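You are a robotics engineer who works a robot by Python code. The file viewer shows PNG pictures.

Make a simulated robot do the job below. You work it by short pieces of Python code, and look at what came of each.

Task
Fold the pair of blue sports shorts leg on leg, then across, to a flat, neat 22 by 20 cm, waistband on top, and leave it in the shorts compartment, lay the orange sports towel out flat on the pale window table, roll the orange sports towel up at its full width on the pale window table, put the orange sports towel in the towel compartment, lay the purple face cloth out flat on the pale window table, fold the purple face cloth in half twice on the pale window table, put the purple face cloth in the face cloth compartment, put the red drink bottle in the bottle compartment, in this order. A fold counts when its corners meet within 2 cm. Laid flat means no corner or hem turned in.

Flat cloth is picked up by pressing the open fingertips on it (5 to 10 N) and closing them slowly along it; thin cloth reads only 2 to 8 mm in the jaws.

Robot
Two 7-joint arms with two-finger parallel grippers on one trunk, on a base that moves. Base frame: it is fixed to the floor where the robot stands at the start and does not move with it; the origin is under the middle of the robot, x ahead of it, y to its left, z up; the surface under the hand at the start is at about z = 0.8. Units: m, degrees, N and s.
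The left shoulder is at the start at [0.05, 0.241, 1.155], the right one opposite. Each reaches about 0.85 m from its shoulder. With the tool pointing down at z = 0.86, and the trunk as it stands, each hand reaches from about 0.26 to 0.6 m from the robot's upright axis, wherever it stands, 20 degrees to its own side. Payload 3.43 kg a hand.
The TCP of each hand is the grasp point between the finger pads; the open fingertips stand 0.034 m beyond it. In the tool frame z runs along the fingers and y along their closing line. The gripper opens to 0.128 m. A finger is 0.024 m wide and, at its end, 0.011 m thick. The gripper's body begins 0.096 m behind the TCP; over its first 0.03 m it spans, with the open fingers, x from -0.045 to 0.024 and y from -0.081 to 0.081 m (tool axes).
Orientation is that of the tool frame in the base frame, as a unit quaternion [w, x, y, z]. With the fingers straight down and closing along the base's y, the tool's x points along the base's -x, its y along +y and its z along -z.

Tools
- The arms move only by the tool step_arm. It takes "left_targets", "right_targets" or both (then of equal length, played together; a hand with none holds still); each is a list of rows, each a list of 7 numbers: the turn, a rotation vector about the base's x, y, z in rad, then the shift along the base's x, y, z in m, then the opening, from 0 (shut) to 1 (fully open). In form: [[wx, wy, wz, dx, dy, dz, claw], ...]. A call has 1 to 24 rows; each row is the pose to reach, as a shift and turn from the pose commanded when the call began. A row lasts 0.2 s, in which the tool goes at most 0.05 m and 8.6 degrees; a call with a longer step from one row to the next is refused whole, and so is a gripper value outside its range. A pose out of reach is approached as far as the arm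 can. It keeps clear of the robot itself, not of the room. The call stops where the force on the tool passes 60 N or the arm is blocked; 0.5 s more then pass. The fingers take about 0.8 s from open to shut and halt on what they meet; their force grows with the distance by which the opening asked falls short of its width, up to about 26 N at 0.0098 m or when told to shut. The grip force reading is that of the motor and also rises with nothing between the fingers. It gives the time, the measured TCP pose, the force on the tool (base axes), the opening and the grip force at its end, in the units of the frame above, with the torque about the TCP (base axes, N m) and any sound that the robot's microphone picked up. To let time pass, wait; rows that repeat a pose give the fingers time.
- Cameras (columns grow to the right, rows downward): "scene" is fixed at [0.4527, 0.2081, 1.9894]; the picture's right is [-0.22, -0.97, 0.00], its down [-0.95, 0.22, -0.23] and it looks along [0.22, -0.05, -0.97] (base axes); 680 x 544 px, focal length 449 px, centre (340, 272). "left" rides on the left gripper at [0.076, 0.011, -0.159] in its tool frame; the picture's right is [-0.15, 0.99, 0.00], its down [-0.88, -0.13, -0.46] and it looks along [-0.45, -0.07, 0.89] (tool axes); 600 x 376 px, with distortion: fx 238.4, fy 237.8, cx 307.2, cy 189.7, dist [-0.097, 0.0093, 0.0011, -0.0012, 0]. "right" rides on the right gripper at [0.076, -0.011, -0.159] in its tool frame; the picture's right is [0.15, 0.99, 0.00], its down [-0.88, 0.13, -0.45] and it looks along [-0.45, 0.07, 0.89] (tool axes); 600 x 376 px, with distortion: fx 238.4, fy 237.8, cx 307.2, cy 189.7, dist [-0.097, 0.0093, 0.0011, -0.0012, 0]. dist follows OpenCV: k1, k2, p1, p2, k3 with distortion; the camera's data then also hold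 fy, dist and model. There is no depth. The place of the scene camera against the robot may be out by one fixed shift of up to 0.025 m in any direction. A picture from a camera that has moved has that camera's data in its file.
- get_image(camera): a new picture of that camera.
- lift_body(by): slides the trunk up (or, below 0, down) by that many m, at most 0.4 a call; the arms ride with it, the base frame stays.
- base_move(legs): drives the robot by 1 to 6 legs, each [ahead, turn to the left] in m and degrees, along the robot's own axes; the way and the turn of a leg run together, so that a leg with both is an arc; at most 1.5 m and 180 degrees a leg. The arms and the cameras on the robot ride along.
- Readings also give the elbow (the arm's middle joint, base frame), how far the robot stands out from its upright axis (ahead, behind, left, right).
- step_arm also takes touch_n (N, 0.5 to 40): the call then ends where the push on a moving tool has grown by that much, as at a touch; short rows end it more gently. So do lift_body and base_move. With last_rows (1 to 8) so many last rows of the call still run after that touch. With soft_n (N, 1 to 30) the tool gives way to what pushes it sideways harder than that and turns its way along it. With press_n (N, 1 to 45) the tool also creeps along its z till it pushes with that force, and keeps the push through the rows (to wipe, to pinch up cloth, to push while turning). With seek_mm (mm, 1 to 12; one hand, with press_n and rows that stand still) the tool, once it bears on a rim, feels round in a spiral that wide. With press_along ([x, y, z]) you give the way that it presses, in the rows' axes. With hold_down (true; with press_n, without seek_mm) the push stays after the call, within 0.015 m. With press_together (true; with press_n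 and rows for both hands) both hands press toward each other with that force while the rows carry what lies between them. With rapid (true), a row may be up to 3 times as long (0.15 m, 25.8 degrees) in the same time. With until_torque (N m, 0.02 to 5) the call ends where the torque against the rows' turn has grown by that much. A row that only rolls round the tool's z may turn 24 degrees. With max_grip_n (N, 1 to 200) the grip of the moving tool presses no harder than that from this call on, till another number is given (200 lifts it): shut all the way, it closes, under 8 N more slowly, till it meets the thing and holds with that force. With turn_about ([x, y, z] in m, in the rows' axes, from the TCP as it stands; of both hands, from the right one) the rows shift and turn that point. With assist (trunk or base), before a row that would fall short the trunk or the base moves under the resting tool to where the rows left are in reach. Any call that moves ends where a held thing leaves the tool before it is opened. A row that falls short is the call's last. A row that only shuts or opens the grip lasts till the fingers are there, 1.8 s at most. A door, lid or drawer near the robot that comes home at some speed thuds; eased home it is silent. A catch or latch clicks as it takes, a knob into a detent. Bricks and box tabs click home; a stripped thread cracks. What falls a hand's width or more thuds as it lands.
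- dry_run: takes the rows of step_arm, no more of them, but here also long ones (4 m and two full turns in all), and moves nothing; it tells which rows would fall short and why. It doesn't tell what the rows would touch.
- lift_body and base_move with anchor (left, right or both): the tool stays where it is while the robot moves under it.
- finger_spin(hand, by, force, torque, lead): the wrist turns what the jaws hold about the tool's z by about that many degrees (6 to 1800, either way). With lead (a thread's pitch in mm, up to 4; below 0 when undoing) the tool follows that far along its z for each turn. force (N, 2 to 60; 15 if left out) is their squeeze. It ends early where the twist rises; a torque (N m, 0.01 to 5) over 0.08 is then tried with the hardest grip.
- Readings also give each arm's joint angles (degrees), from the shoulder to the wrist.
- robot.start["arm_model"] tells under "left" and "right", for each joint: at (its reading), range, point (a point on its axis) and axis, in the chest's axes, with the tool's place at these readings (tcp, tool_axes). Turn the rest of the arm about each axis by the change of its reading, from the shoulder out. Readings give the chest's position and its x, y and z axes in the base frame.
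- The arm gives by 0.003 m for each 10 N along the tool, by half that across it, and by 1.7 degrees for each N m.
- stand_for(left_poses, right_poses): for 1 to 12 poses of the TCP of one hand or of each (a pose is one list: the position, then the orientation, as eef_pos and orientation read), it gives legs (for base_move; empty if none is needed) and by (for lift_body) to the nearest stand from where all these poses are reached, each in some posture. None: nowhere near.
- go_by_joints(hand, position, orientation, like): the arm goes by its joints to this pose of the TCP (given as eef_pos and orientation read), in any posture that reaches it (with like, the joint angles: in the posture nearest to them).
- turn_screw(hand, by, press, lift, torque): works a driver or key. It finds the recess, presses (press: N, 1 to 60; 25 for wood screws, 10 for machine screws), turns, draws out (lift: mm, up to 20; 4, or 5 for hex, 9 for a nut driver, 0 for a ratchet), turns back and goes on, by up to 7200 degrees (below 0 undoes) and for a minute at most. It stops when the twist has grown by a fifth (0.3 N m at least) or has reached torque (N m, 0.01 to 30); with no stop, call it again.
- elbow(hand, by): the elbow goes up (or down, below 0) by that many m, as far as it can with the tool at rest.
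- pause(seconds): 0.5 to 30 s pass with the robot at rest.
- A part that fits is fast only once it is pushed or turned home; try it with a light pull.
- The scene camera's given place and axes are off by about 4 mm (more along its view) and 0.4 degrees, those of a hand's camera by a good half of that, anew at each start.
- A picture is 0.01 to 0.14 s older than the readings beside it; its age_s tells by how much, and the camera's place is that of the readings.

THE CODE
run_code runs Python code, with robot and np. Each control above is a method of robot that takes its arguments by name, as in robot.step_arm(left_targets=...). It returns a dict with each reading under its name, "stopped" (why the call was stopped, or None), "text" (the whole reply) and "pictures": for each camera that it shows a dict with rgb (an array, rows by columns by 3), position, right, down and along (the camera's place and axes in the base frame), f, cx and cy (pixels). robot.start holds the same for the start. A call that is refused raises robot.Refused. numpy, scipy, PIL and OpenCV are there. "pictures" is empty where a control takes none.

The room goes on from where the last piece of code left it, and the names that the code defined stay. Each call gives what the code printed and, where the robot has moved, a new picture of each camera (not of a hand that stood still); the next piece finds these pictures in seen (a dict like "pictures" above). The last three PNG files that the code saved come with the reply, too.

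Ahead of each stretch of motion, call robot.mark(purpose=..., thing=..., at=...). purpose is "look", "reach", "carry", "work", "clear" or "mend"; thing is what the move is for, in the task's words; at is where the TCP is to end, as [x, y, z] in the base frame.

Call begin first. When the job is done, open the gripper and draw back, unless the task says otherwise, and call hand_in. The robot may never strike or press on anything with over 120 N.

Request:
begin()

```text
The code runs in /workdir/runs/start0.
time: 0.0
left_eef_pos: [0.3953, 0.1952, 1.1384]
left_orientation: [-0.001, 0.001, 1.0, -0.001]
left_force: [0.0, 0.0, 0.0]
left_moment: [0.0, 0.0, 0.0]
left_finger_gap: 0.1281
left_gripper_force: 0.0
left_joint angles: [135.1, 42.6, -106.4, 102.8, 124.9, -97.9, 57.7]
left_elbow: [0.224, 0.437, 1.322]
right_eef_pos: [0.4965, -0.1081, 1.0895]
right_orientation: [0.001, 0.0, 1.0, 0.0]
right_force: [0.0, 0.0, 0.0]
right_moment: [0.0, 0.0, 0.0]
right_finger_gap: 0.1281
right_gripper_force: 0.1
right_joint angles: [116.3, 22.9, -98.3, 79.1, -66.7, 96.7, -124.2]
right_elbow: [0.314, -0.343, 1.282]
trunk travel left (down, up): [-0.326, 0.075]
robot x, y, heading: [0.0027, 0.001, -0.3]
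stands out: [0.54, 0.28, 0.5, 0.41]
chest position: [0.0, -0.0, 1.155]
chest axes: [[1.0, 0.0, 0.0], [0.0, 1.0, 0.0], [0.0, 0.0, 1.0]]
at 0 s; pictures: scene, right, left
```

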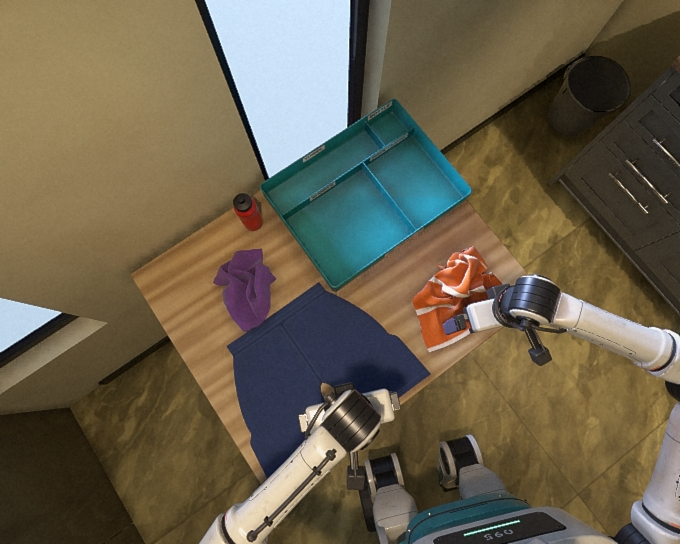

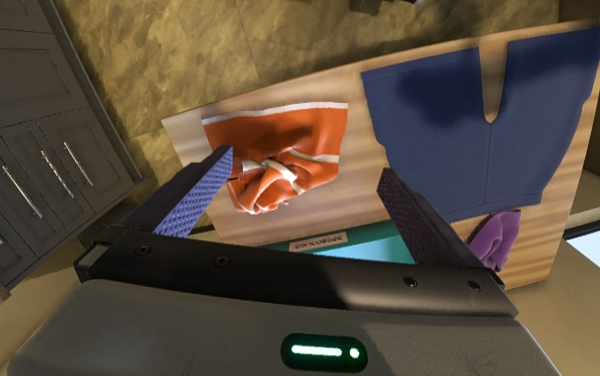

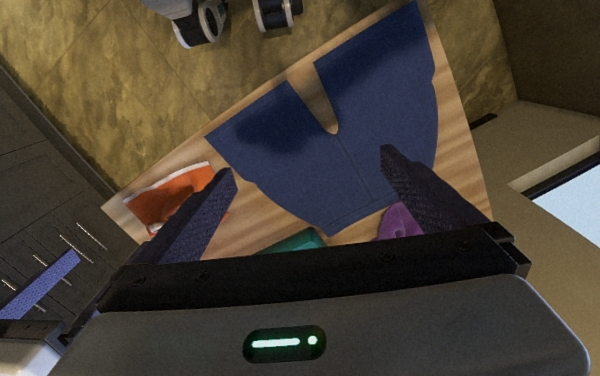

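```python
import numpy as np, cv2, os, json
from PIL import Image
from scipy.spatial.transform import Rotation as R
S=robot.start
print(S.keys())
for k,p in S['pictures'].items():
    print(k,{a:(b if a!='rgb' else b.shape) for a,b in p.items()})
print(S['arm_model'])
print(os.getcwd())
def save(img,name,scale=1):
    im=Image.fromarray(img)
    if scale!=1: im=im.resize((int(im.width*scale),int(im.height*scale)),Image.LANCZOS)
    im.save(name)
p=S['pictures']['scene']
save(p['rgb'][80:320,240:500],'a.png',4.5)
save(p['rgb'][170:500,110:540],'b.png',3)
```

```text
dict_keys(['stopped', 'text', 'time', 'left_eef_pos', 'left_orientation', 'left_force', 'left_moment', 'left_finger_gap', 'left_gripper_force', 'left_joint angles', 'left_elbow', 'right_eef_pos', 'right_orientation', 'right_force', 'right_moment', 'right_finger_gap', 'right_gripper_force', 'right_joint angles', 'right_elbow', 'trunk travel left (down, up)', 'robot x, y, heading', 'stands out', 'chest position', 'chest axes', 'pictures', 'arm_model'])
scene {'position': array([0.4527, 0.2081, 1.9894]), 'right': array([-0.2233, -0.9747,  0.    ]), 'down': array([-0.9489,  0.2174, -0.2287]), 'along': array([ 0.223 , -0.0511, -0.9735]), 'f': 449.2, 'cx': 340.0, 'cy': 272.0, 'age_s': 0.132, 'rgb': (544, 680, 3)}
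right {'position': array([ 0.4191, -0.1186,  1.2484]), 'right': array([-0.1458,  0.9893, -0.0014]), 'down': array([0.8798, 0.1304, 0.4569]), 'along': array([ 0.4523,  0.0654, -0.8895]), 'f': 238.4, 'cx': 307.2, 'cy': 189.7, 'fy': 237.8, 'dist': array([-0.097 ,  0.0093,  0.0011, -0.0012,  0.    ]), 'model': 'radial', 'age_s': 0.12, 'rgb': (376, 600, 3)}
left {'position': array([0.3198, 0.2066, 1.2978]), 'right': array([ 0.1485,  0.989 , -0.0022]), 'down': array([ 0.8809, -0.1313,  0.4547]), 'along': array([ 0.4494, -0.0694, -0.8906]), 'f': 238.4, 'cx': 307.2, 'cy': 189.7, 'fy': 237.8, 'dist': array([-0.097 ,  0.0093,  0.0011, -0.0012,  0.    ]), 'model': 'radial', 'age_s': 0.138, 'rgb': (376, 600, 3)}
{'left': {'at': [135.06, 42.59, -106.43, 102.77, 124.95, -97.94, 57.74], 'range': [[-66.0, 170.0], [-23.0, 147.0], [-147.0, 147.0], [2.0, 144.0], [-164.0, 164.0], [-115.0, 115.0], [-172.0, 172.0]], 'point': [[0.05, 0.1767, 0.0], [0.05, 0.2411, 0.0], [0.0984, 0.3041, 0.0485], [0.2244, 0.4368, 0.1667], [0.2881, 0.3664, 0.1913], [0.3957, 0.1954, 0.2194], [0.3956, 0.1953, 0.1644]], 'axis': [[0.0, -1.0, 0.0], [-0.7078, 0.0, 0.7064], [-0.5201, -0.6767, -0.5211], [0.5437, 0.2083, -0.813], [-0.5274, 0.8383, -0.1379], [-0.8466, -0.5323, 0.0021], [0.002, 0.0009, 1.0]], 'slides': [False, False, False, False, False, False, False], 'tcp': [0.3952, 0.1952, -0.0166], 'tool_axes': [[-1.0, 0.0018, 0.002], [0.0018, 1.0, -0.0009], [-0.002, -0.0009, -1.0]]}, 'right': {'at': [116.3, 22.86, -98.3, 79.07, -66.73, 96.74, -124.17], 'range': [[-66.0, 170.0], [-23.0, 147.0], [-147.0, 147.0], [2.0, 144.0], [-164.0, 164.0], [-115.0, 115.0], [-172.0, 172.0]], 'point': [[0.05, -0.1768, 0.0], [0.05, -0.2412, 0.0], [0.1268, -0.2773, 0.038], [0.3142, -0.3434, 0.1274], [0.3825, -0.2756, 0.1465], [0.4963, -0.108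, 0.1705], [0.4963, -0.108, 0.1155]], 'axis': [[0.0, -1.0, 0.0], [0.4431, 0.0, -0.8965], [0.826, -0.3886, 0.4083], [-0.3882, 0.1331, 0.9119], [0.5579, 0.8216, 0.1176], [-0.8272, 0.5618, -0.001], [0.001, -0.0003, -1.0]], 'slides': [False, False, False, False, False, False, False], 'tcp': [0.4965, -0.1081, -0.0655], 'tool_axes': [[-1.0, 0.0003, -0.001], [0.0003, 1.0, -0.0003], [0.001, -0.0003, -1.0]]}}
/workdir/runs/start0
at 0 s; pictures: a.png, b.png
```

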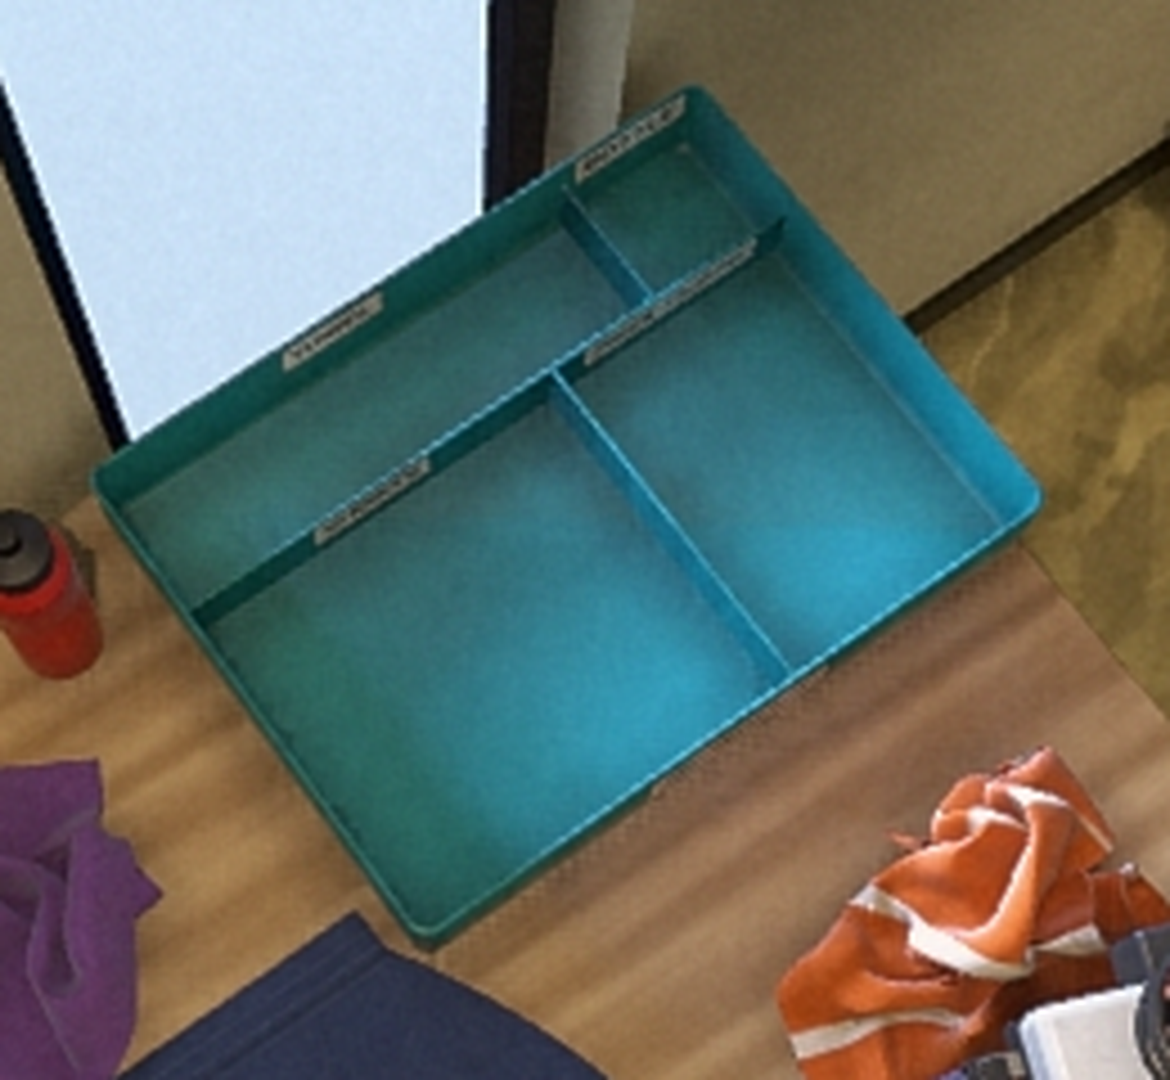

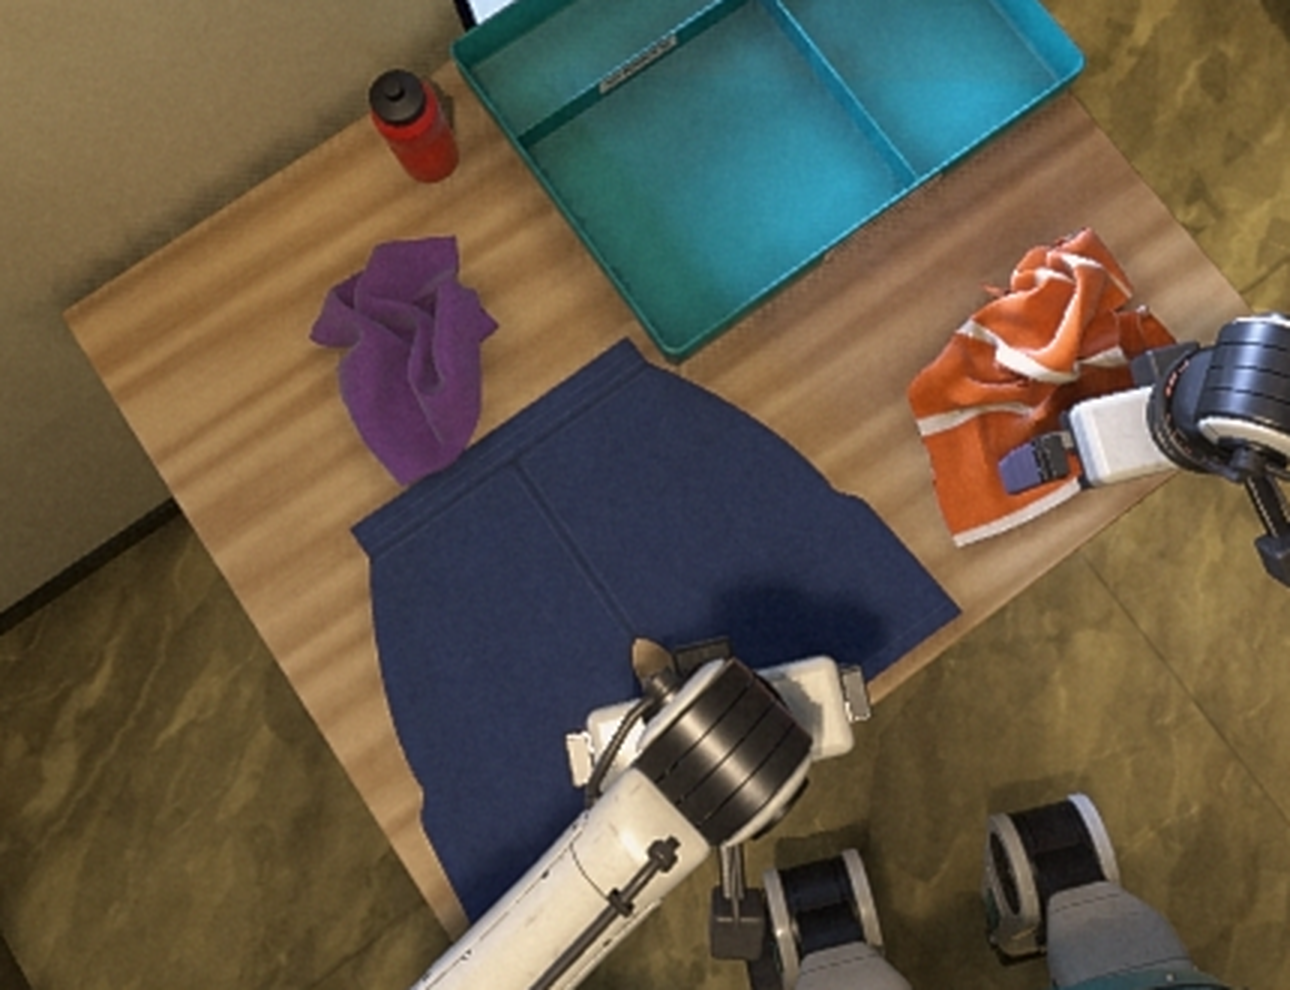

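```python
def ray(p,u,v):
    if 'dist' in p and p.get('dist') is not None:
        K=np.array([[p['f'],0,p['cx']],[0,p.get('fy',p['f']),p['cy']],[0,0,1.]])
        xy=cv2.undistortPointsIter(np.array([[[u,v]]],float),K,np.array(p['dist'],float),None,None,(3,100,1e-9))[0,0]
    else: xy=[(u-p['cx'])/p['f'],(v-p['cy'])/p['f']]
    d=xy[0]*np.array(p['right'])+xy[1]*np.array(p['down'])+np.array(p['along'])
    return np.array(p['position'],float),d/np.linalg.norm(d)
def bp(p,u,v,z=0.8):
    o,d=ray(p,u,v); return o+d*(z-o[2])/d[2]
def proj(p,P):
    P=np.asarray(P,float); q=P-np.array(p['position'])
    Z=q@np.array(p['along']); x=q@np.array(p['right'])/Z; y=q@np.array(p['down'])/Z
    r2=x*x+y*y
    if 'dist' in p:
        k1,k2,p1,p2,k3=p['dist']; s=1+k1*r2+k2*r2**2+k3*r2**3
        x,y=x*s+2*p1*x*y+p2*(r2+2*x*x), y*s+p1*(r2+2*y*y)+2*p2*x*y
    u=x*p['f']+p['cx']; v=y*p.get('fy',p['f'])+p['cy']
    bad=(Z<=0.01)|(r2>5)
    return np.stack([np.where(bad,-1e4,u),np.where(bad,-1e4,v)],-1)
def tri(*obs):
    A=np.zeros((3,3));b=np.zeros(3);rs=[]
    for p,u,v in obs:
        o,d=ray(p,u,v);M=np.eye(3)-np.outer(d,d);A+=M;b+=M@o;rs.append((o,M))
    X=np.linalg.solve(A,b); return X,[float(np.linalg.norm(M@(X-o))) for o,M in rs]
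np.set_printoptions(precision=4,suppress=True,linewidth=150)
sc,pr,pl=[S['pictures'][k] for k in('scene','right','left')]
for n,(u,v) in dict(tblFL=(131,274.5),tblNR=(526,274),a=(260,478),b=(400,403),c=(500,329),d=(467,202)).items():
    print(n,bp(sc,u,v))
save(pr['rgb'],'a.png',2.2);save(pl['rgb'],'b.png',2.2)
```

```text
tblFL [0.8451 0.7006 0.8   ]
tblNR [ 0.6069 -0.3457  0.8   ]
a [0.2626 0.4532 0.8   ]
b [0.3572 0.0733 0.8   ]
c [ 0.4801 -0.2317  0.8   ]
d [ 0.843  -0.2492  0.8   ]
at 0 s; pictures: a.png, b.png
```

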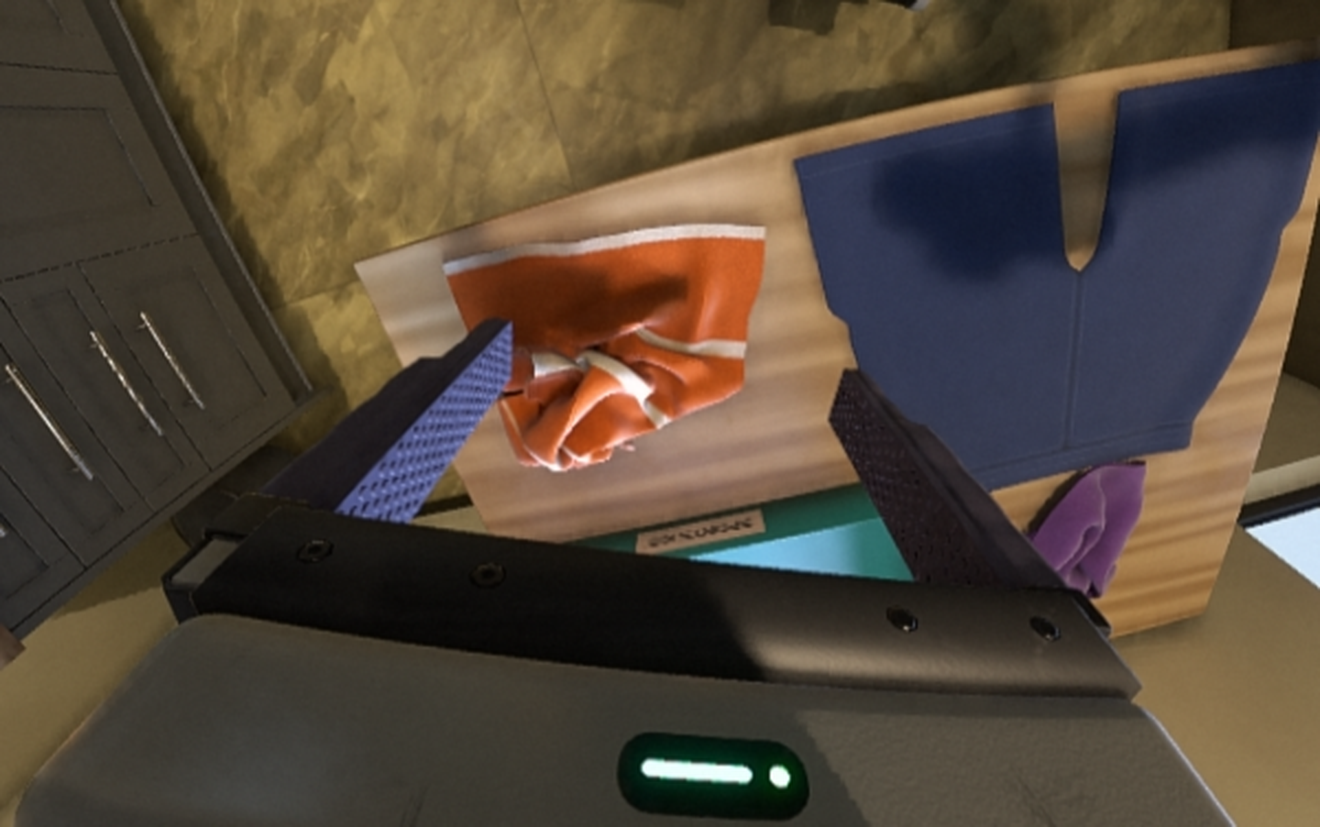

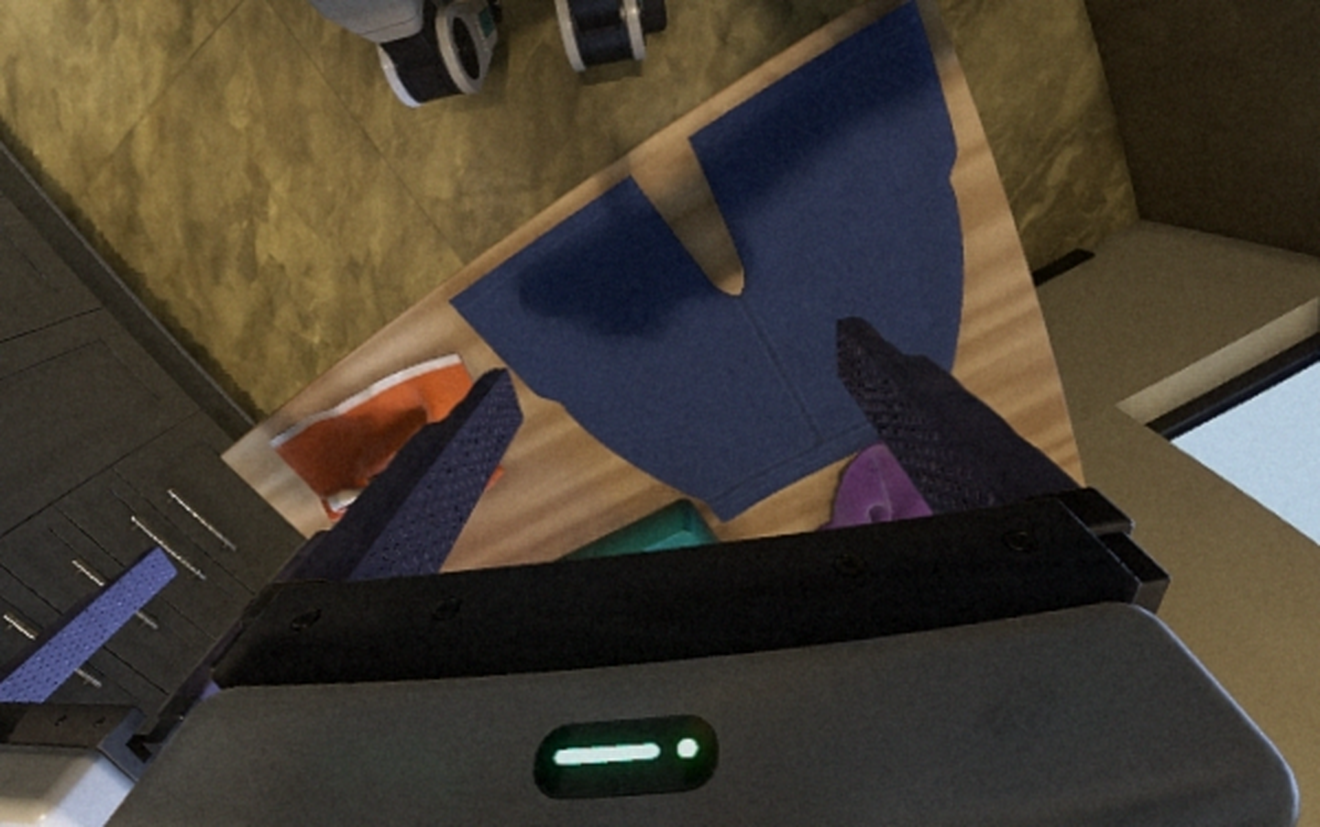

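```python
k=2.2
def c(u,v,k=2.2): return ((u+.5)/k-.5,(v+.5)/k-.5)
def cb(u,v): return ((u+.5)/3-.5+110,(v+.5)/3-.5+170)
pts={'hemRout':((793,160),(449,301),(962,611)),
'hemRin':((1053,102),(632,175),None),
'hemLin':((1119,92),(689,137),None),
'crotch':((1079,272),(738,295),(641,638)),
'towelc':((765,227),(458,353),(957,547)),
'towelc2':((443,264),(270,442),None),
'tablec':((355,263),(221,456),None),
'waistmid':((1069,446),(820,443),(517,463)),
'notchR':((832,312),(527,388),(832,491)),
'notchL':((1297,207),(957,155),(420,820)),
}
for n,(r,l,s) in pts.items():
    X,e=tri((pr,*c(*r)),(pl,*c(*l)))
    print(n,X,np.round(e,4),'| r',bp(pr,*c(*r)),'l',bp(pl,*c(*l)),'s',None if s is None else bp(sc,*cb(*s)))
```

```text
hemRout [ 0.4085 -0.0295  0.8076] [0.0009 0.0009] | r [ 0.4074 -0.0282  0.8   ] l [ 0.4108 -0.0328  0.8   ] s [ 0.411  -0.0217  0.8   ]
hemRin [0.3264 0.1651 0.8059] [0.0013 0.0013] | r [0.324  0.1686 0.8   ] l [0.3277 0.165  0.8   ] s None
hemLin [0.3045 0.2186 0.8062] [0.0003 0.0003] | r [0.3026 0.2233 0.8   ] l [0.3046 0.2189 0.8   ] s None
crotch [0.4474 0.2455 0.8055] [0.0002 0.0002] | r [0.4479 0.2501 0.8   ] l [0.4486 0.2459 0.8   ] s [0.4506 0.2525 0.8   ]
towelc [ 0.4622 -0.0398  0.8038] [0.001 0.001] | r [ 0.4616 -0.0394  0.8   ] l [ 0.4643 -0.0414  0.8   ] s [ 0.4643 -0.032   0.8   ]
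towelc2 [ 0.5306 -0.3045  0.8001] [0.0014 0.0014] | r [ 0.5293 -0.3049  0.8   ] l [ 0.532  -0.3044  0.8   ] s None
tablec [ 0.54   -0.3852  0.7973] [0.0018 0.0018] | r [ 0.5375 -0.384   0.8   ] l [ 0.5406 -0.3817  0.8   ] s None
waistmid [0.615  0.3161 0.8131] [0.0017 0.0017] | r [0.619  0.3279 0.8   ] l [0.6249 0.3196 0.8   ] s [0.6216 0.3269 0.8   ]
notchR [0.5123 0.0264 0.8187] [0.0062 0.0062] | r [0.5228 0.0347 0.8   ] l [0.5132 0.0188 0.8   ] s [0.5357 0.062  0.8   ]
notchL [0.3446 0.4496 0.8062] [0.0027 0.0027] | r [0.3411 0.4562 0.8   ] l [0.3475 0.4537 0.8   ] s [0.348  0.4634 0.8   ]
at 0 s; pictures: none, as the robot has not moved
```

```python
SOFF=np.array([-0.002,-0.007,0.0])
def fixs(p):
    q=dict(p); 
    if 'dist' not in p: q['position']=np.array(p['position'])+SOFF
    return q
TH=np.radians(22.0)
def setTH(t):
    global TH,EU,EV
    TH=np.radians(t);EU=np.array([np.cos(TH),np.sin(TH),0]);EV=np.array([-np.sin(TH),np.cos(TH),0])
setTH(22)
def W(u,v,z=0.8): return u*EU+v*EV+np.array([0,0,z])
def T(P): P=np.asarray(P); return np.array([P@EU,P@EV,P[2]])
def ortho(p,name=None,u=(0.25,1.15),v=(-0.65,0.45),z=0.803,res=1000,grid=0.05,gain=1.0,marks=()):
    p=fixs(p)
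    us=np.arange(u[1],u[0],-1/res);vs=np.arange(v[1],v[0],-1/res)
    UU,VV=np.meshgrid(us,vs,indexing='ij')
    P=UU[...,None]*EU+VV[...,None]*EV+np.array([0,0,z])
    m=proj(p,P).astype(np.float32)
    im=cv2.remap(np.ascontiguousarray(p['rgb']),m[...,0],m[...,1],cv2.INTER_CUBIC)
    if gain!=1: im=(255*np.clip(im/255.,0,1)**(1/gain)).astype(np.uint8)
    raw=im.copy()
    if grid:
        ov=im.copy()
        for a in np.arange(np.ceil(u[0]/grid-1e-6)*grid,u[1],grid):
            r=int(round((u[1]-a)*res));cv2.line(ov,(0,r),(im.shape[1],r),(255,255,255),1)
        for a in np.arange(np.ceil(v[0]/grid-1e-6)*grid,v[1],grid):
            r=int(round((v[1]-a)*res));cv2.line(ov,(r,0),(r,im.shape[0]),(255,255,255),1)
        im=cv2.addWeighted(ov,0.22,im,0.78,0)
        for a in np.arange(np.ceil(u[0]/grid-1e-6)*grid,u[1],grid):
            r=int(round((u[1]-a)*res));cv2.putText(im,'%.2f'%a,(2,r+4),0,0.42,(255,255,0),1,cv2.LINE_AA)
        for a in np.arange(np.ceil(v[0]/grid-1e-6)*grid,v[1],grid):
            r=int(round((v[1]-a)*res));cv2.putText(im,'%.2f'%a,(r-18,12),0,0.42,(255,255,0),1,cv2.LINE_AA)
    for a,b in marks:
        cv2.drawMarker(im,(int((v[1]-b)*res),int((u[1]-a)*res)),(0,255,0),cv2.MARKER_CROSS,12,1)
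    if name: Image.fromarray(im).save(name)
    return raw
_=ortho(sc,'a.png',res=1100);_=ortho(pr,'b.png',res=1100);_=ortho(pl,'c.png',res=1100)
```

```text
at 0 s; pictures: a.png, b.png, c.png
```

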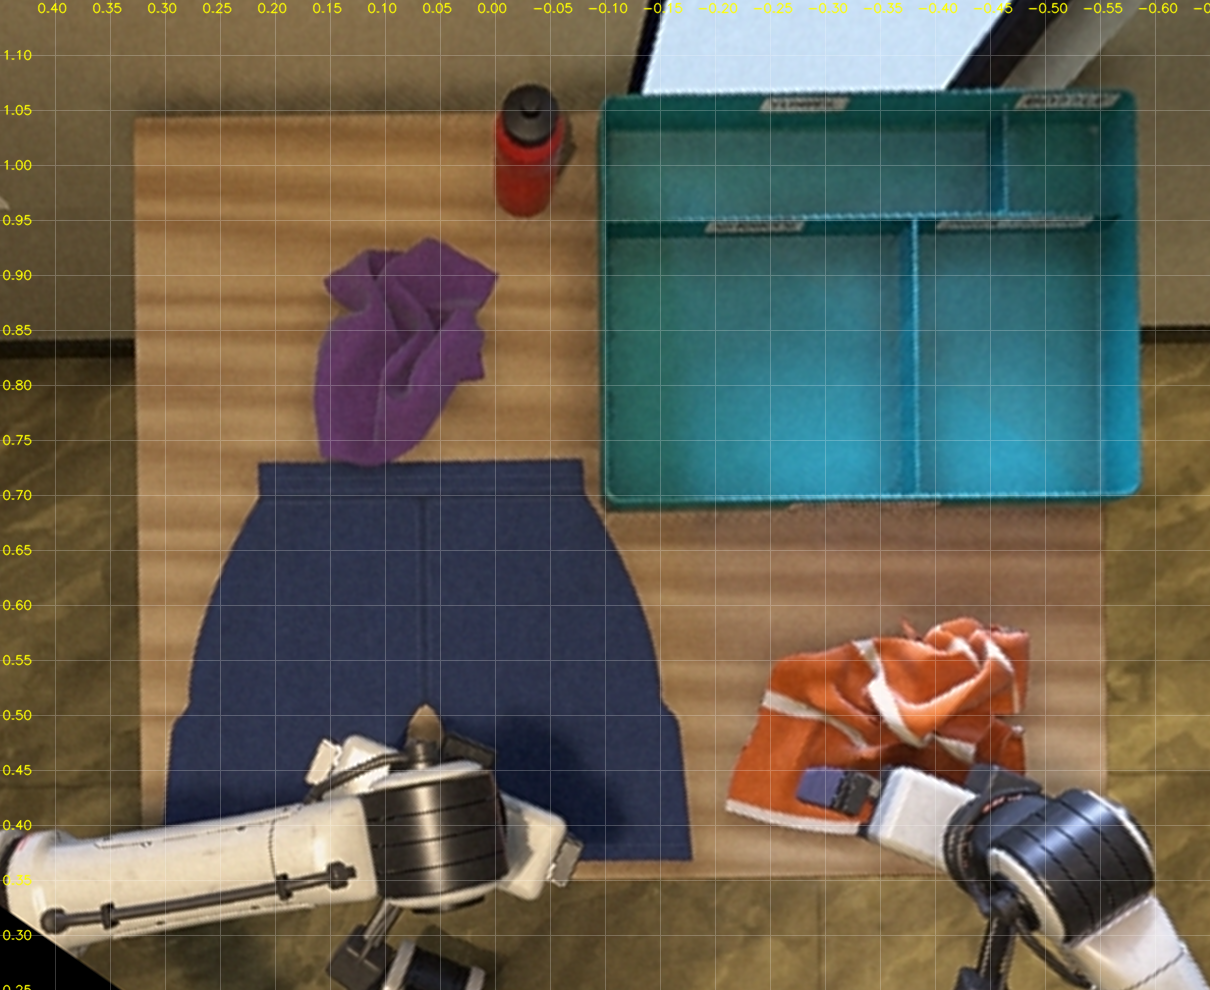

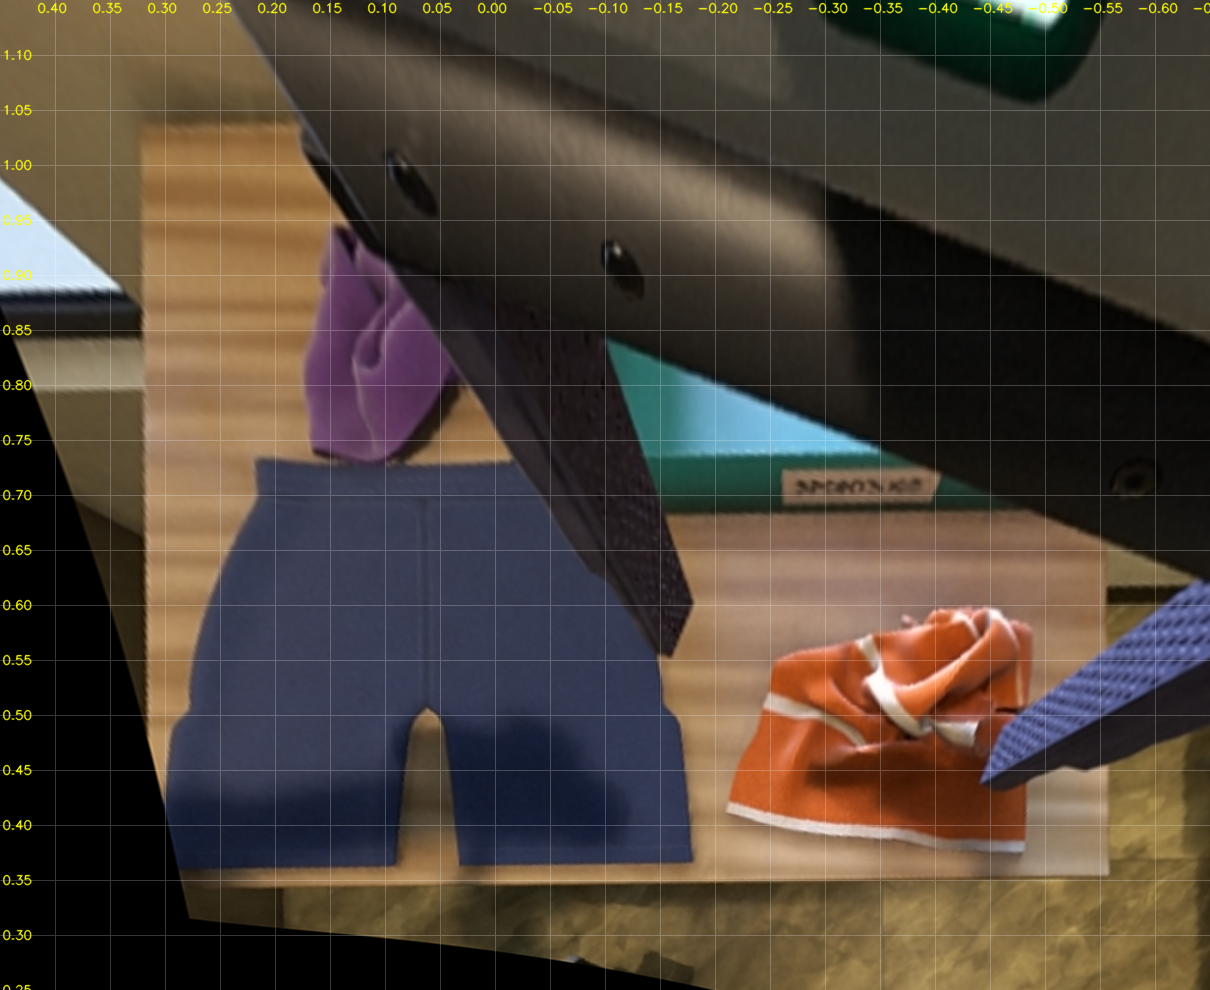

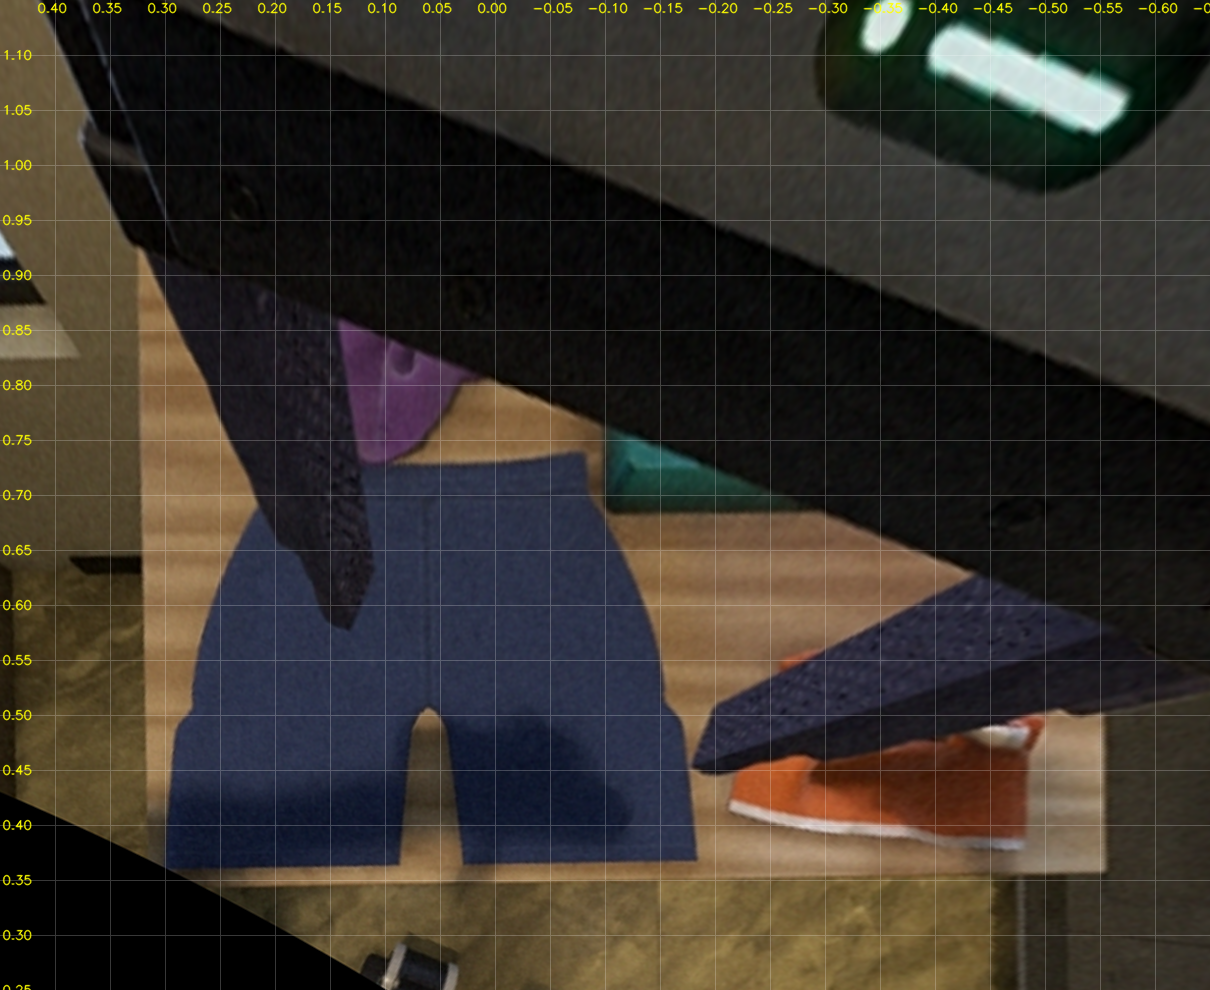

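```python
import time
setTH(22.6)
save((255*(sc['rgb'][400:544,320:680]/255.)**0.7).astype(np.uint8),'a.png',3.6)
save((255*(pl['rgb'][0:80,130:350]/255.)**0.7).astype(np.uint8),'b.png',5)
for z in (0,0.1,0.2,0.4,0.6,0.8):
    print(z,bp(fixs(sc),385,456,z),bp(fixs(sc),457,436,z),bp(pl,200,47,z),bp(pl,277,31,z))
for z in (1.0,1.2,1.3): print(z,bp(fixs(sc),465,500,z))
print([m for m in dir(robot) if not m.startswith('_')])
```

```text
0 [0.1001 0.0898 0.    ] [ 0.1089 -0.2235  0.    ] [ 0.1183 -0.2962  0.    ] [0.1175 0.0904 0.    ]
0.1 [0.1178 0.0954 0.1   ] [ 0.1261 -0.2022  0.1   ] [ 0.1338 -0.2574  0.1   ] [0.1331 0.0994 0.1   ]
0.2 [0.1354 0.101  0.2   ] [ 0.1433 -0.1808  0.2   ] [ 0.1493 -0.2187  0.2   ] [0.1487 0.1083 0.2   ]
0.4 [0.1706 0.1122 0.4   ] [ 0.1776 -0.1381  0.4   ] [ 0.1804 -0.1412  0.4   ] [0.1799 0.1262 0.4   ]
0.6 [0.2059 0.1234 0.6   ] [ 0.212  -0.0954  0.6   ] [ 0.2114 -0.0637  0.6   ] [0.211  0.1441 0.6   ]
0.8 [0.2411 0.1346 0.8   ] [ 0.2464 -0.0528  0.8   ] [0.2425 0.0137 0.8   ] [0.2422 0.162  0.8   ]
1.0 [0.1594 0.0086 1.    ]
1.2 [0.2183 0.0475 1.2   ]
1.3 [0.2477 0.067  1.3   ]
['Refused', 'start']
at 0 s; pictures: a.png, b.png
```

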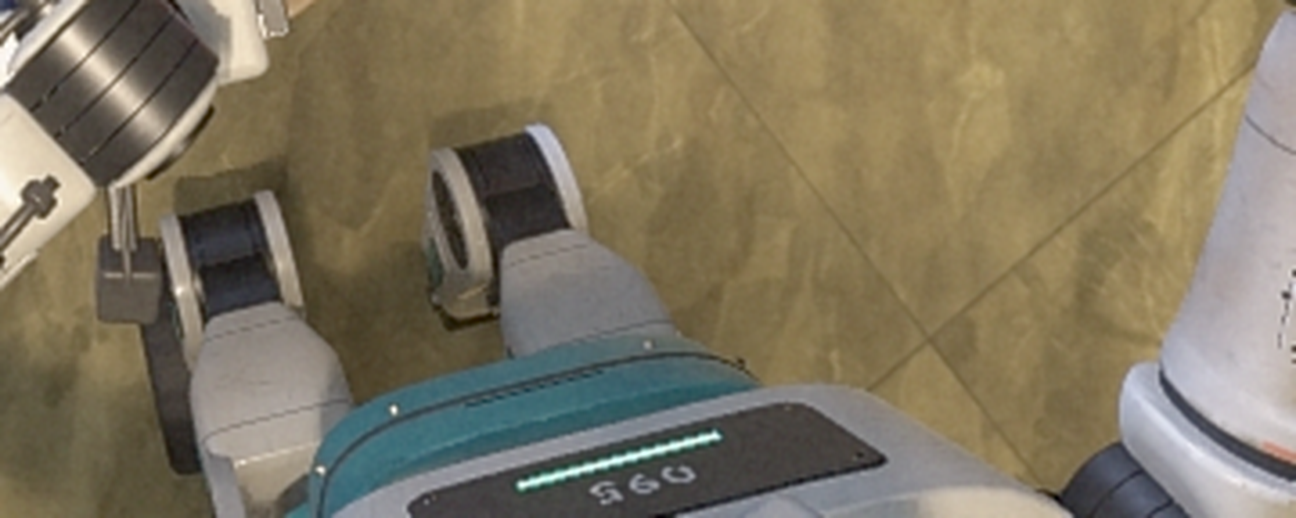

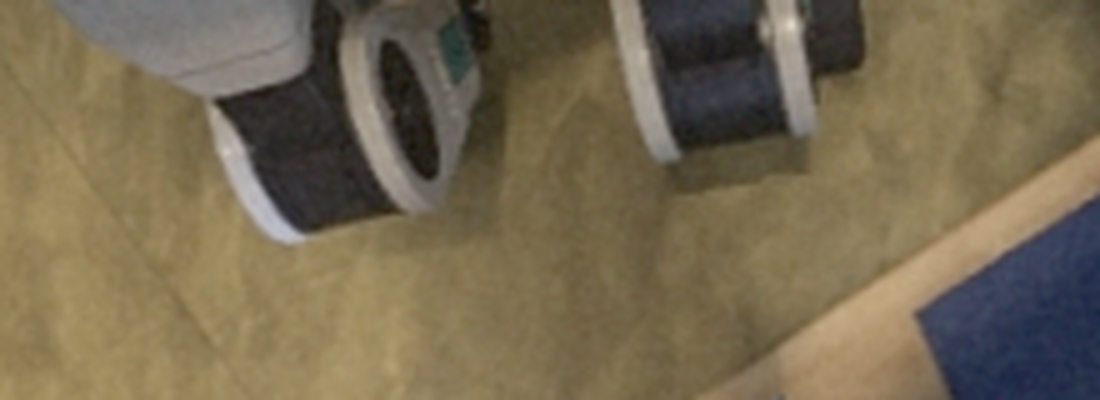

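```python
from scipy.optimize import least_squares
from scipy.spatial.transform import Slerp
AM=S['arm_model']
def fk(h,q):
    m=AM[h];Rm=np.eye(3);t=np.zeros(3);pts=[]
    for i in range(7):
        a=np.array(m['axis'][i]);a=a/np.linalg.norm(a);p=np.array(m['point'][i])
        pts.append(Rm@p+t)
        Ri=R.from_rotvec(a*np.radians(q[i]-m['at'][i])).as_matrix()
        t=t+Rm@(p-Ri@p);Rm=Rm@Ri
    return Rm@np.array(m['tcp'])+t, Rm@np.array(m['tool_axes']).T, np.array(pts)
for h in('left','right'):
    best=0
    for q4 in range(2,145,10):
        q=list(AM[h]['at']);q[3]=q4;p,Rm,pts=fk(h,q)
        print(h,q4,round(float(np.linalg.norm(pts[5]-pts[1])),3),end='; ')
    print()
R0=R.from_matrix(np.array([[-1,0,0],[0,1,0],[0,0,-1.]]))
def ori(yaw=0,lu=0,lv=0):
    """yaw about vertical in table axes (0: closing along v, camera to the robot); the wrist leans by lu toward +u and lv toward +v (deg)"""
    lean=R.from_rotvec(np.radians(lu)*EV-np.radians(lv)*EU)
    return lean*R.from_rotvec([0,0,TH+np.radians(yaw)])*R0
def q2R(q): return R.from_quat([q[1],q[2],q[3],q[0]])
def R2q(r): x=r.as_quat();return [float(x[3]),float(x[0]),float(x[1]),float(x[2])]
ST=dict(S)
def pose(h): return np.array(ST[h+'_eef_pos'],float),q2R(ST[h+'_orientation'])
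def row(h,P,Rr,cl,base=None):
    p0,r0=base or pose(h)
    return [float(x) for x in list((Rr*r0.inv()).as_rotvec())+list(np.array(P)-p0)+[cl]]
r=robot.dry_run(left_targets=[row('left',W(0.715,0.2,0.84),ori(0),0.4)],right_targets=[row('right',W(0.38,0.2,0.84),ori(0),0.4)])
print(r['text']);print(r.keys())
r=robot.stand_for(left_poses=[list(W(0.38,v,0.84))+R2q(ori(0)) for v in(-0.17,0.29)],right_poses=[list(W(0.715,v,0.84))+R2q(ori(0)) for v in(-0.08,0.21)])
print(r['text'])
```

```text
left 2 0.611; left 12 0.611; left 22 0.606; left 32 0.597; left 42 0.584; left 52 0.566; left 62 0.543; left 72 0.517; left 82 0.487; left 92 0.453; left 102 0.415; left 112 0.374; left 122 0.331; left 132 0.285; left 142 0.237; 
right 2 0.611; right 12 0.611; right 22 0.606; right 32 0.597; right 42 0.584; right 52 0.566; right 62 0.544; right 72 0.517; right 82 0.487; right 92 0.453; right 102 0.415; right 112 0.374; right 122 0.331; right 132 0.285; right 142 0.237; 
right hand would fall short: row 1 (row 1: the arm would meet the robot's body; short by 0.207 m and 9.0 degrees; no clear posture reaches the last pose from here; with assist the robot looks for a place from which the rows are in reach)
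dict_keys(['stopped', 'text', 'right hand would fall short', 'pictures'])
legs: None
by: None
at 0 s; pictures: scene
```

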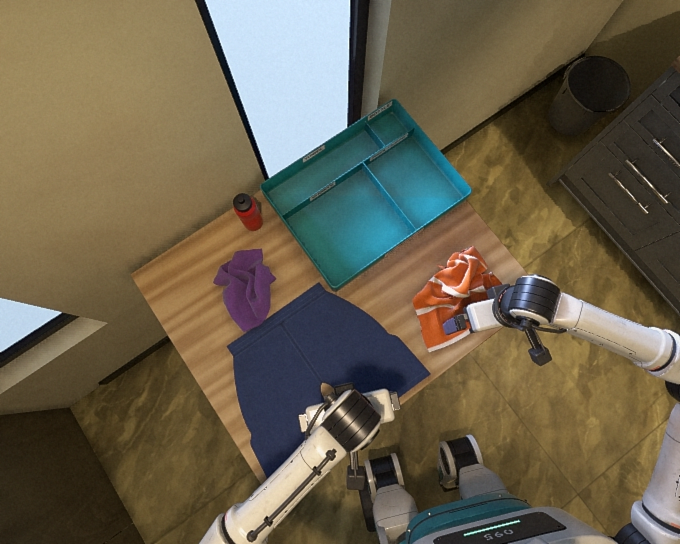

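```python
def orib(yaw=0,lx=0,ly=0):
    return R.from_rotvec([-np.radians(ly),np.radians(lx),0])*R.from_rotvec([0,0,np.radians(yaw)])*R0
def reach(h,P,Rr):
    r=robot.dry_run(**{h+'_targets':[row(h,P,Rr,0.4)]})
    t=r['text']
    if 'would fall short' not in t: return '#'
    if 'no clear posture' in t or 'no posture' in t: return 'b' if 'body' in t else '.'
    return 'o' 
t0=time.time()
ys=np.arange(0.5,-0.41,-0.1)
for h in ['left']:
  for yaw in(0,):
    print(h,yaw,np.round(ys,2))
    for x in np.arange(0.7,0.19,-0.05):
        print('%.2f'%x,' '.join(reach(h,[x,y,0.84],orib(yaw)) for y in ys))
print(time.time()-t0)
print(robot.dry_run(left_targets=[row('left',[0.3,-0.1,0.84],orib(0),0.4)])['text'])
print(robot.dry_run(left_targets=[row('left',[0.7,0.1,0.84],orib(0),0.4)])['text'])
```

```text
left 0 [ 0.5  0.4  0.3  0.2  0.1  0.  -0.1 -0.2 -0.3 -0.4]
0.70 . . . . . . . . . .
0.65 . . # # . . b . . .
0.60 # # # # # # . . . .
0.55 # # # # # # . . . .
0.50 # # # # # o . . . .
0.45 # # # # # # # b b .
0.40 # # # # # # # b b .
0.35 # # # # # # # b b b
0.30 # # # # # # # b b b
0.25 # # o o # # # b b b
0.20 # o o o b b o b b b
17.32768940925598
every row is in reach
left hand would fall short: row 1 (row 1: joint 4 at its end (1 is at the shoulder); short by 0.074 m and 0.0 degrees; no clear posture reaches the last pose from here; it does with the base 0.2 m ahead and 0.0 to the left; it does with the tool turned by [0.0, -30.0, 0.0] degrees about the base axes; with assist the robot looks for a place from which the rows are in reach)
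at 0 s; pictures: scene
```

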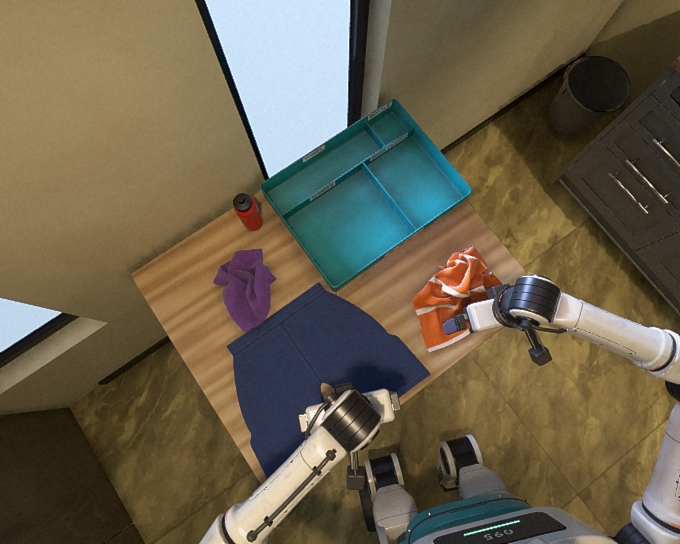

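```python
def txt(h,P,Rr,cl=0.0):
    return robot.dry_run(**{h+'_targets':[row(h,P,Rr,cl)]})['text']
for z in (0.79,0.70):
  for b in (10,35,60,90):
    out=[]
    for rad in np.arange(0.30,0.09,-0.02):
        d=np.array([np.cos(np.radians(b)),np.sin(np.radians(b)),0])
        Rr=R.from_rotvec([0,0,np.radians(b)])*orib(180,35,0)
        tip=d*rad+[0,0,z]; P=tip-Rr.apply([0,0,0.034])
        t=txt('left',P,Rr)
        s='#' if 'would fall' not in t else ('b' if 'no clear posture' in t and 'body' in t else ('.' if 'no clear' in t else 'o'))
        out.append('%.2f%s'%(rad,s))
    print(z,b,' '.join(out))
```

```text
0.79 10 0.30# 0.28# 0.26# 0.24# 0.22# 0.20# 0.18# 0.16# 0.14# 0.12b 0.10b
0.79 35 0.30# 0.28# 0.26# 0.24# 0.22# 0.20# 0.18o 0.16b 0.14b 0.12. 0.10.
0.79 60 0.30# 0.28o 0.26o 0.24o 0.22o 0.20o 0.18o 0.16. 0.14. 0.12. 0.10.
0.79 90 0.30o 0.28o 0.26o 0.24o 0.22o 0.20o 0.18. 0.16. 0.14. 0.12. 0.10.
0.7 10 0.30# 0.28# 0.26# 0.24# 0.22# 0.20# 0.18# 0.16# 0.14# 0.12b 0.10b
0.7 35 0.30# 0.28# 0.26# 0.24# 0.22# 0.20# 0.18o 0.16o 0.14b 0.12b 0.10.
0.7 60 0.30# 0.28# 0.26o 0.24o 0.22o 0.20o 0.18o 0.16. 0.14. 0.12. 0.10.
0.7 90 0.30o 0.28o 0.26o 0.24o 0.22o 0.20o 0.18. 0.16. 0.14. 0.12. 0.10.
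at 0 s; pictures: scene
```

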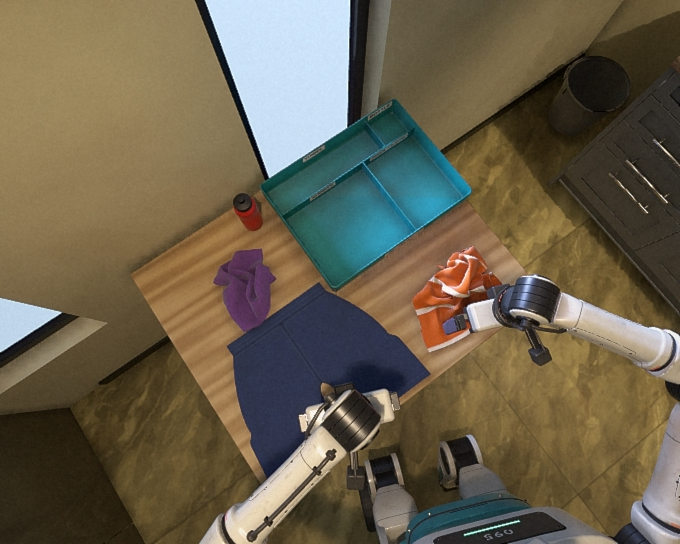

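```python
kw=dict(u=(0.32,0.80),v=(-0.24,0.34),res=2000,grid=0.02,gain=1.3,z=0.804)
_=ortho(sc,'a.png',**kw);_=ortho(pl,'b.png',**kw)
def basepose():
    x,y,h=ST['robot x, y, heading'];return np.array([x,y,0.]),np.radians(h)
def virt(P,Rr,stand):
    b,hb=basepose(); b2=W(stand[0],stand[1],0);h2=TH+np.radians(stand[2])
    Rz=R.from_rotvec([0,0,hb-h2])
    return b+Rz.apply(np.array(P)-b2),Rz*Rr
def tcp(u,v,z,Rr): # TCP for the fingertips' middle at table coords
    return W(u,v,z)-Rr.apply([0,0,0.034])
def test(stand,L=None,Rt=None):
    kw={}
    for h,lst in(('left',L),('right',Rt)):
        if lst: kw[h+'_targets']=[row(h,*virt(tcp(u,v,z,Rr),Rr,stand),0.3) for u,v,z,Rr in lst]
    return robot.dry_run(**kw)['text']
print(test((0.11,-0.18,55),[(0.38,0.28,0.95,ori(0)),(0.38,0.28,0.8,ori(0)),(0.38,0.2,0.95,ori(0)),(0.38,0.06,1.0,ori(0))],[(0.715,0.19,0.9,ori(0)),(0.715,0.19,0.8,ori(0)),(0.715,0.14,0.9,ori(0)),(0.715,0.06,0.93,ori(0))]))
print(test((0.11,-0.18,22),[(0.38,0.06,1.0,ori(0)),(0.38,-0.09,0.95,ori(0)),(0.38,-0.16,0.8,ori(0))],[(0.715,0.06,0.93,ori(0)),(0.715,-0.03,0.9,ori(0)),(0.715,-0.07,0.8,ori(0))]))
```

```text
every row is in reach
right hand would fall short: row 1, 2 (row 1: the arm is stretched; short by 0.05 m and 4.0 degrees; another posture of the arm reaches the last pose; with assist the robot looks for a place from which the rows are in reach)
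at 0 s; pictures: scene, a.png, b.png
```

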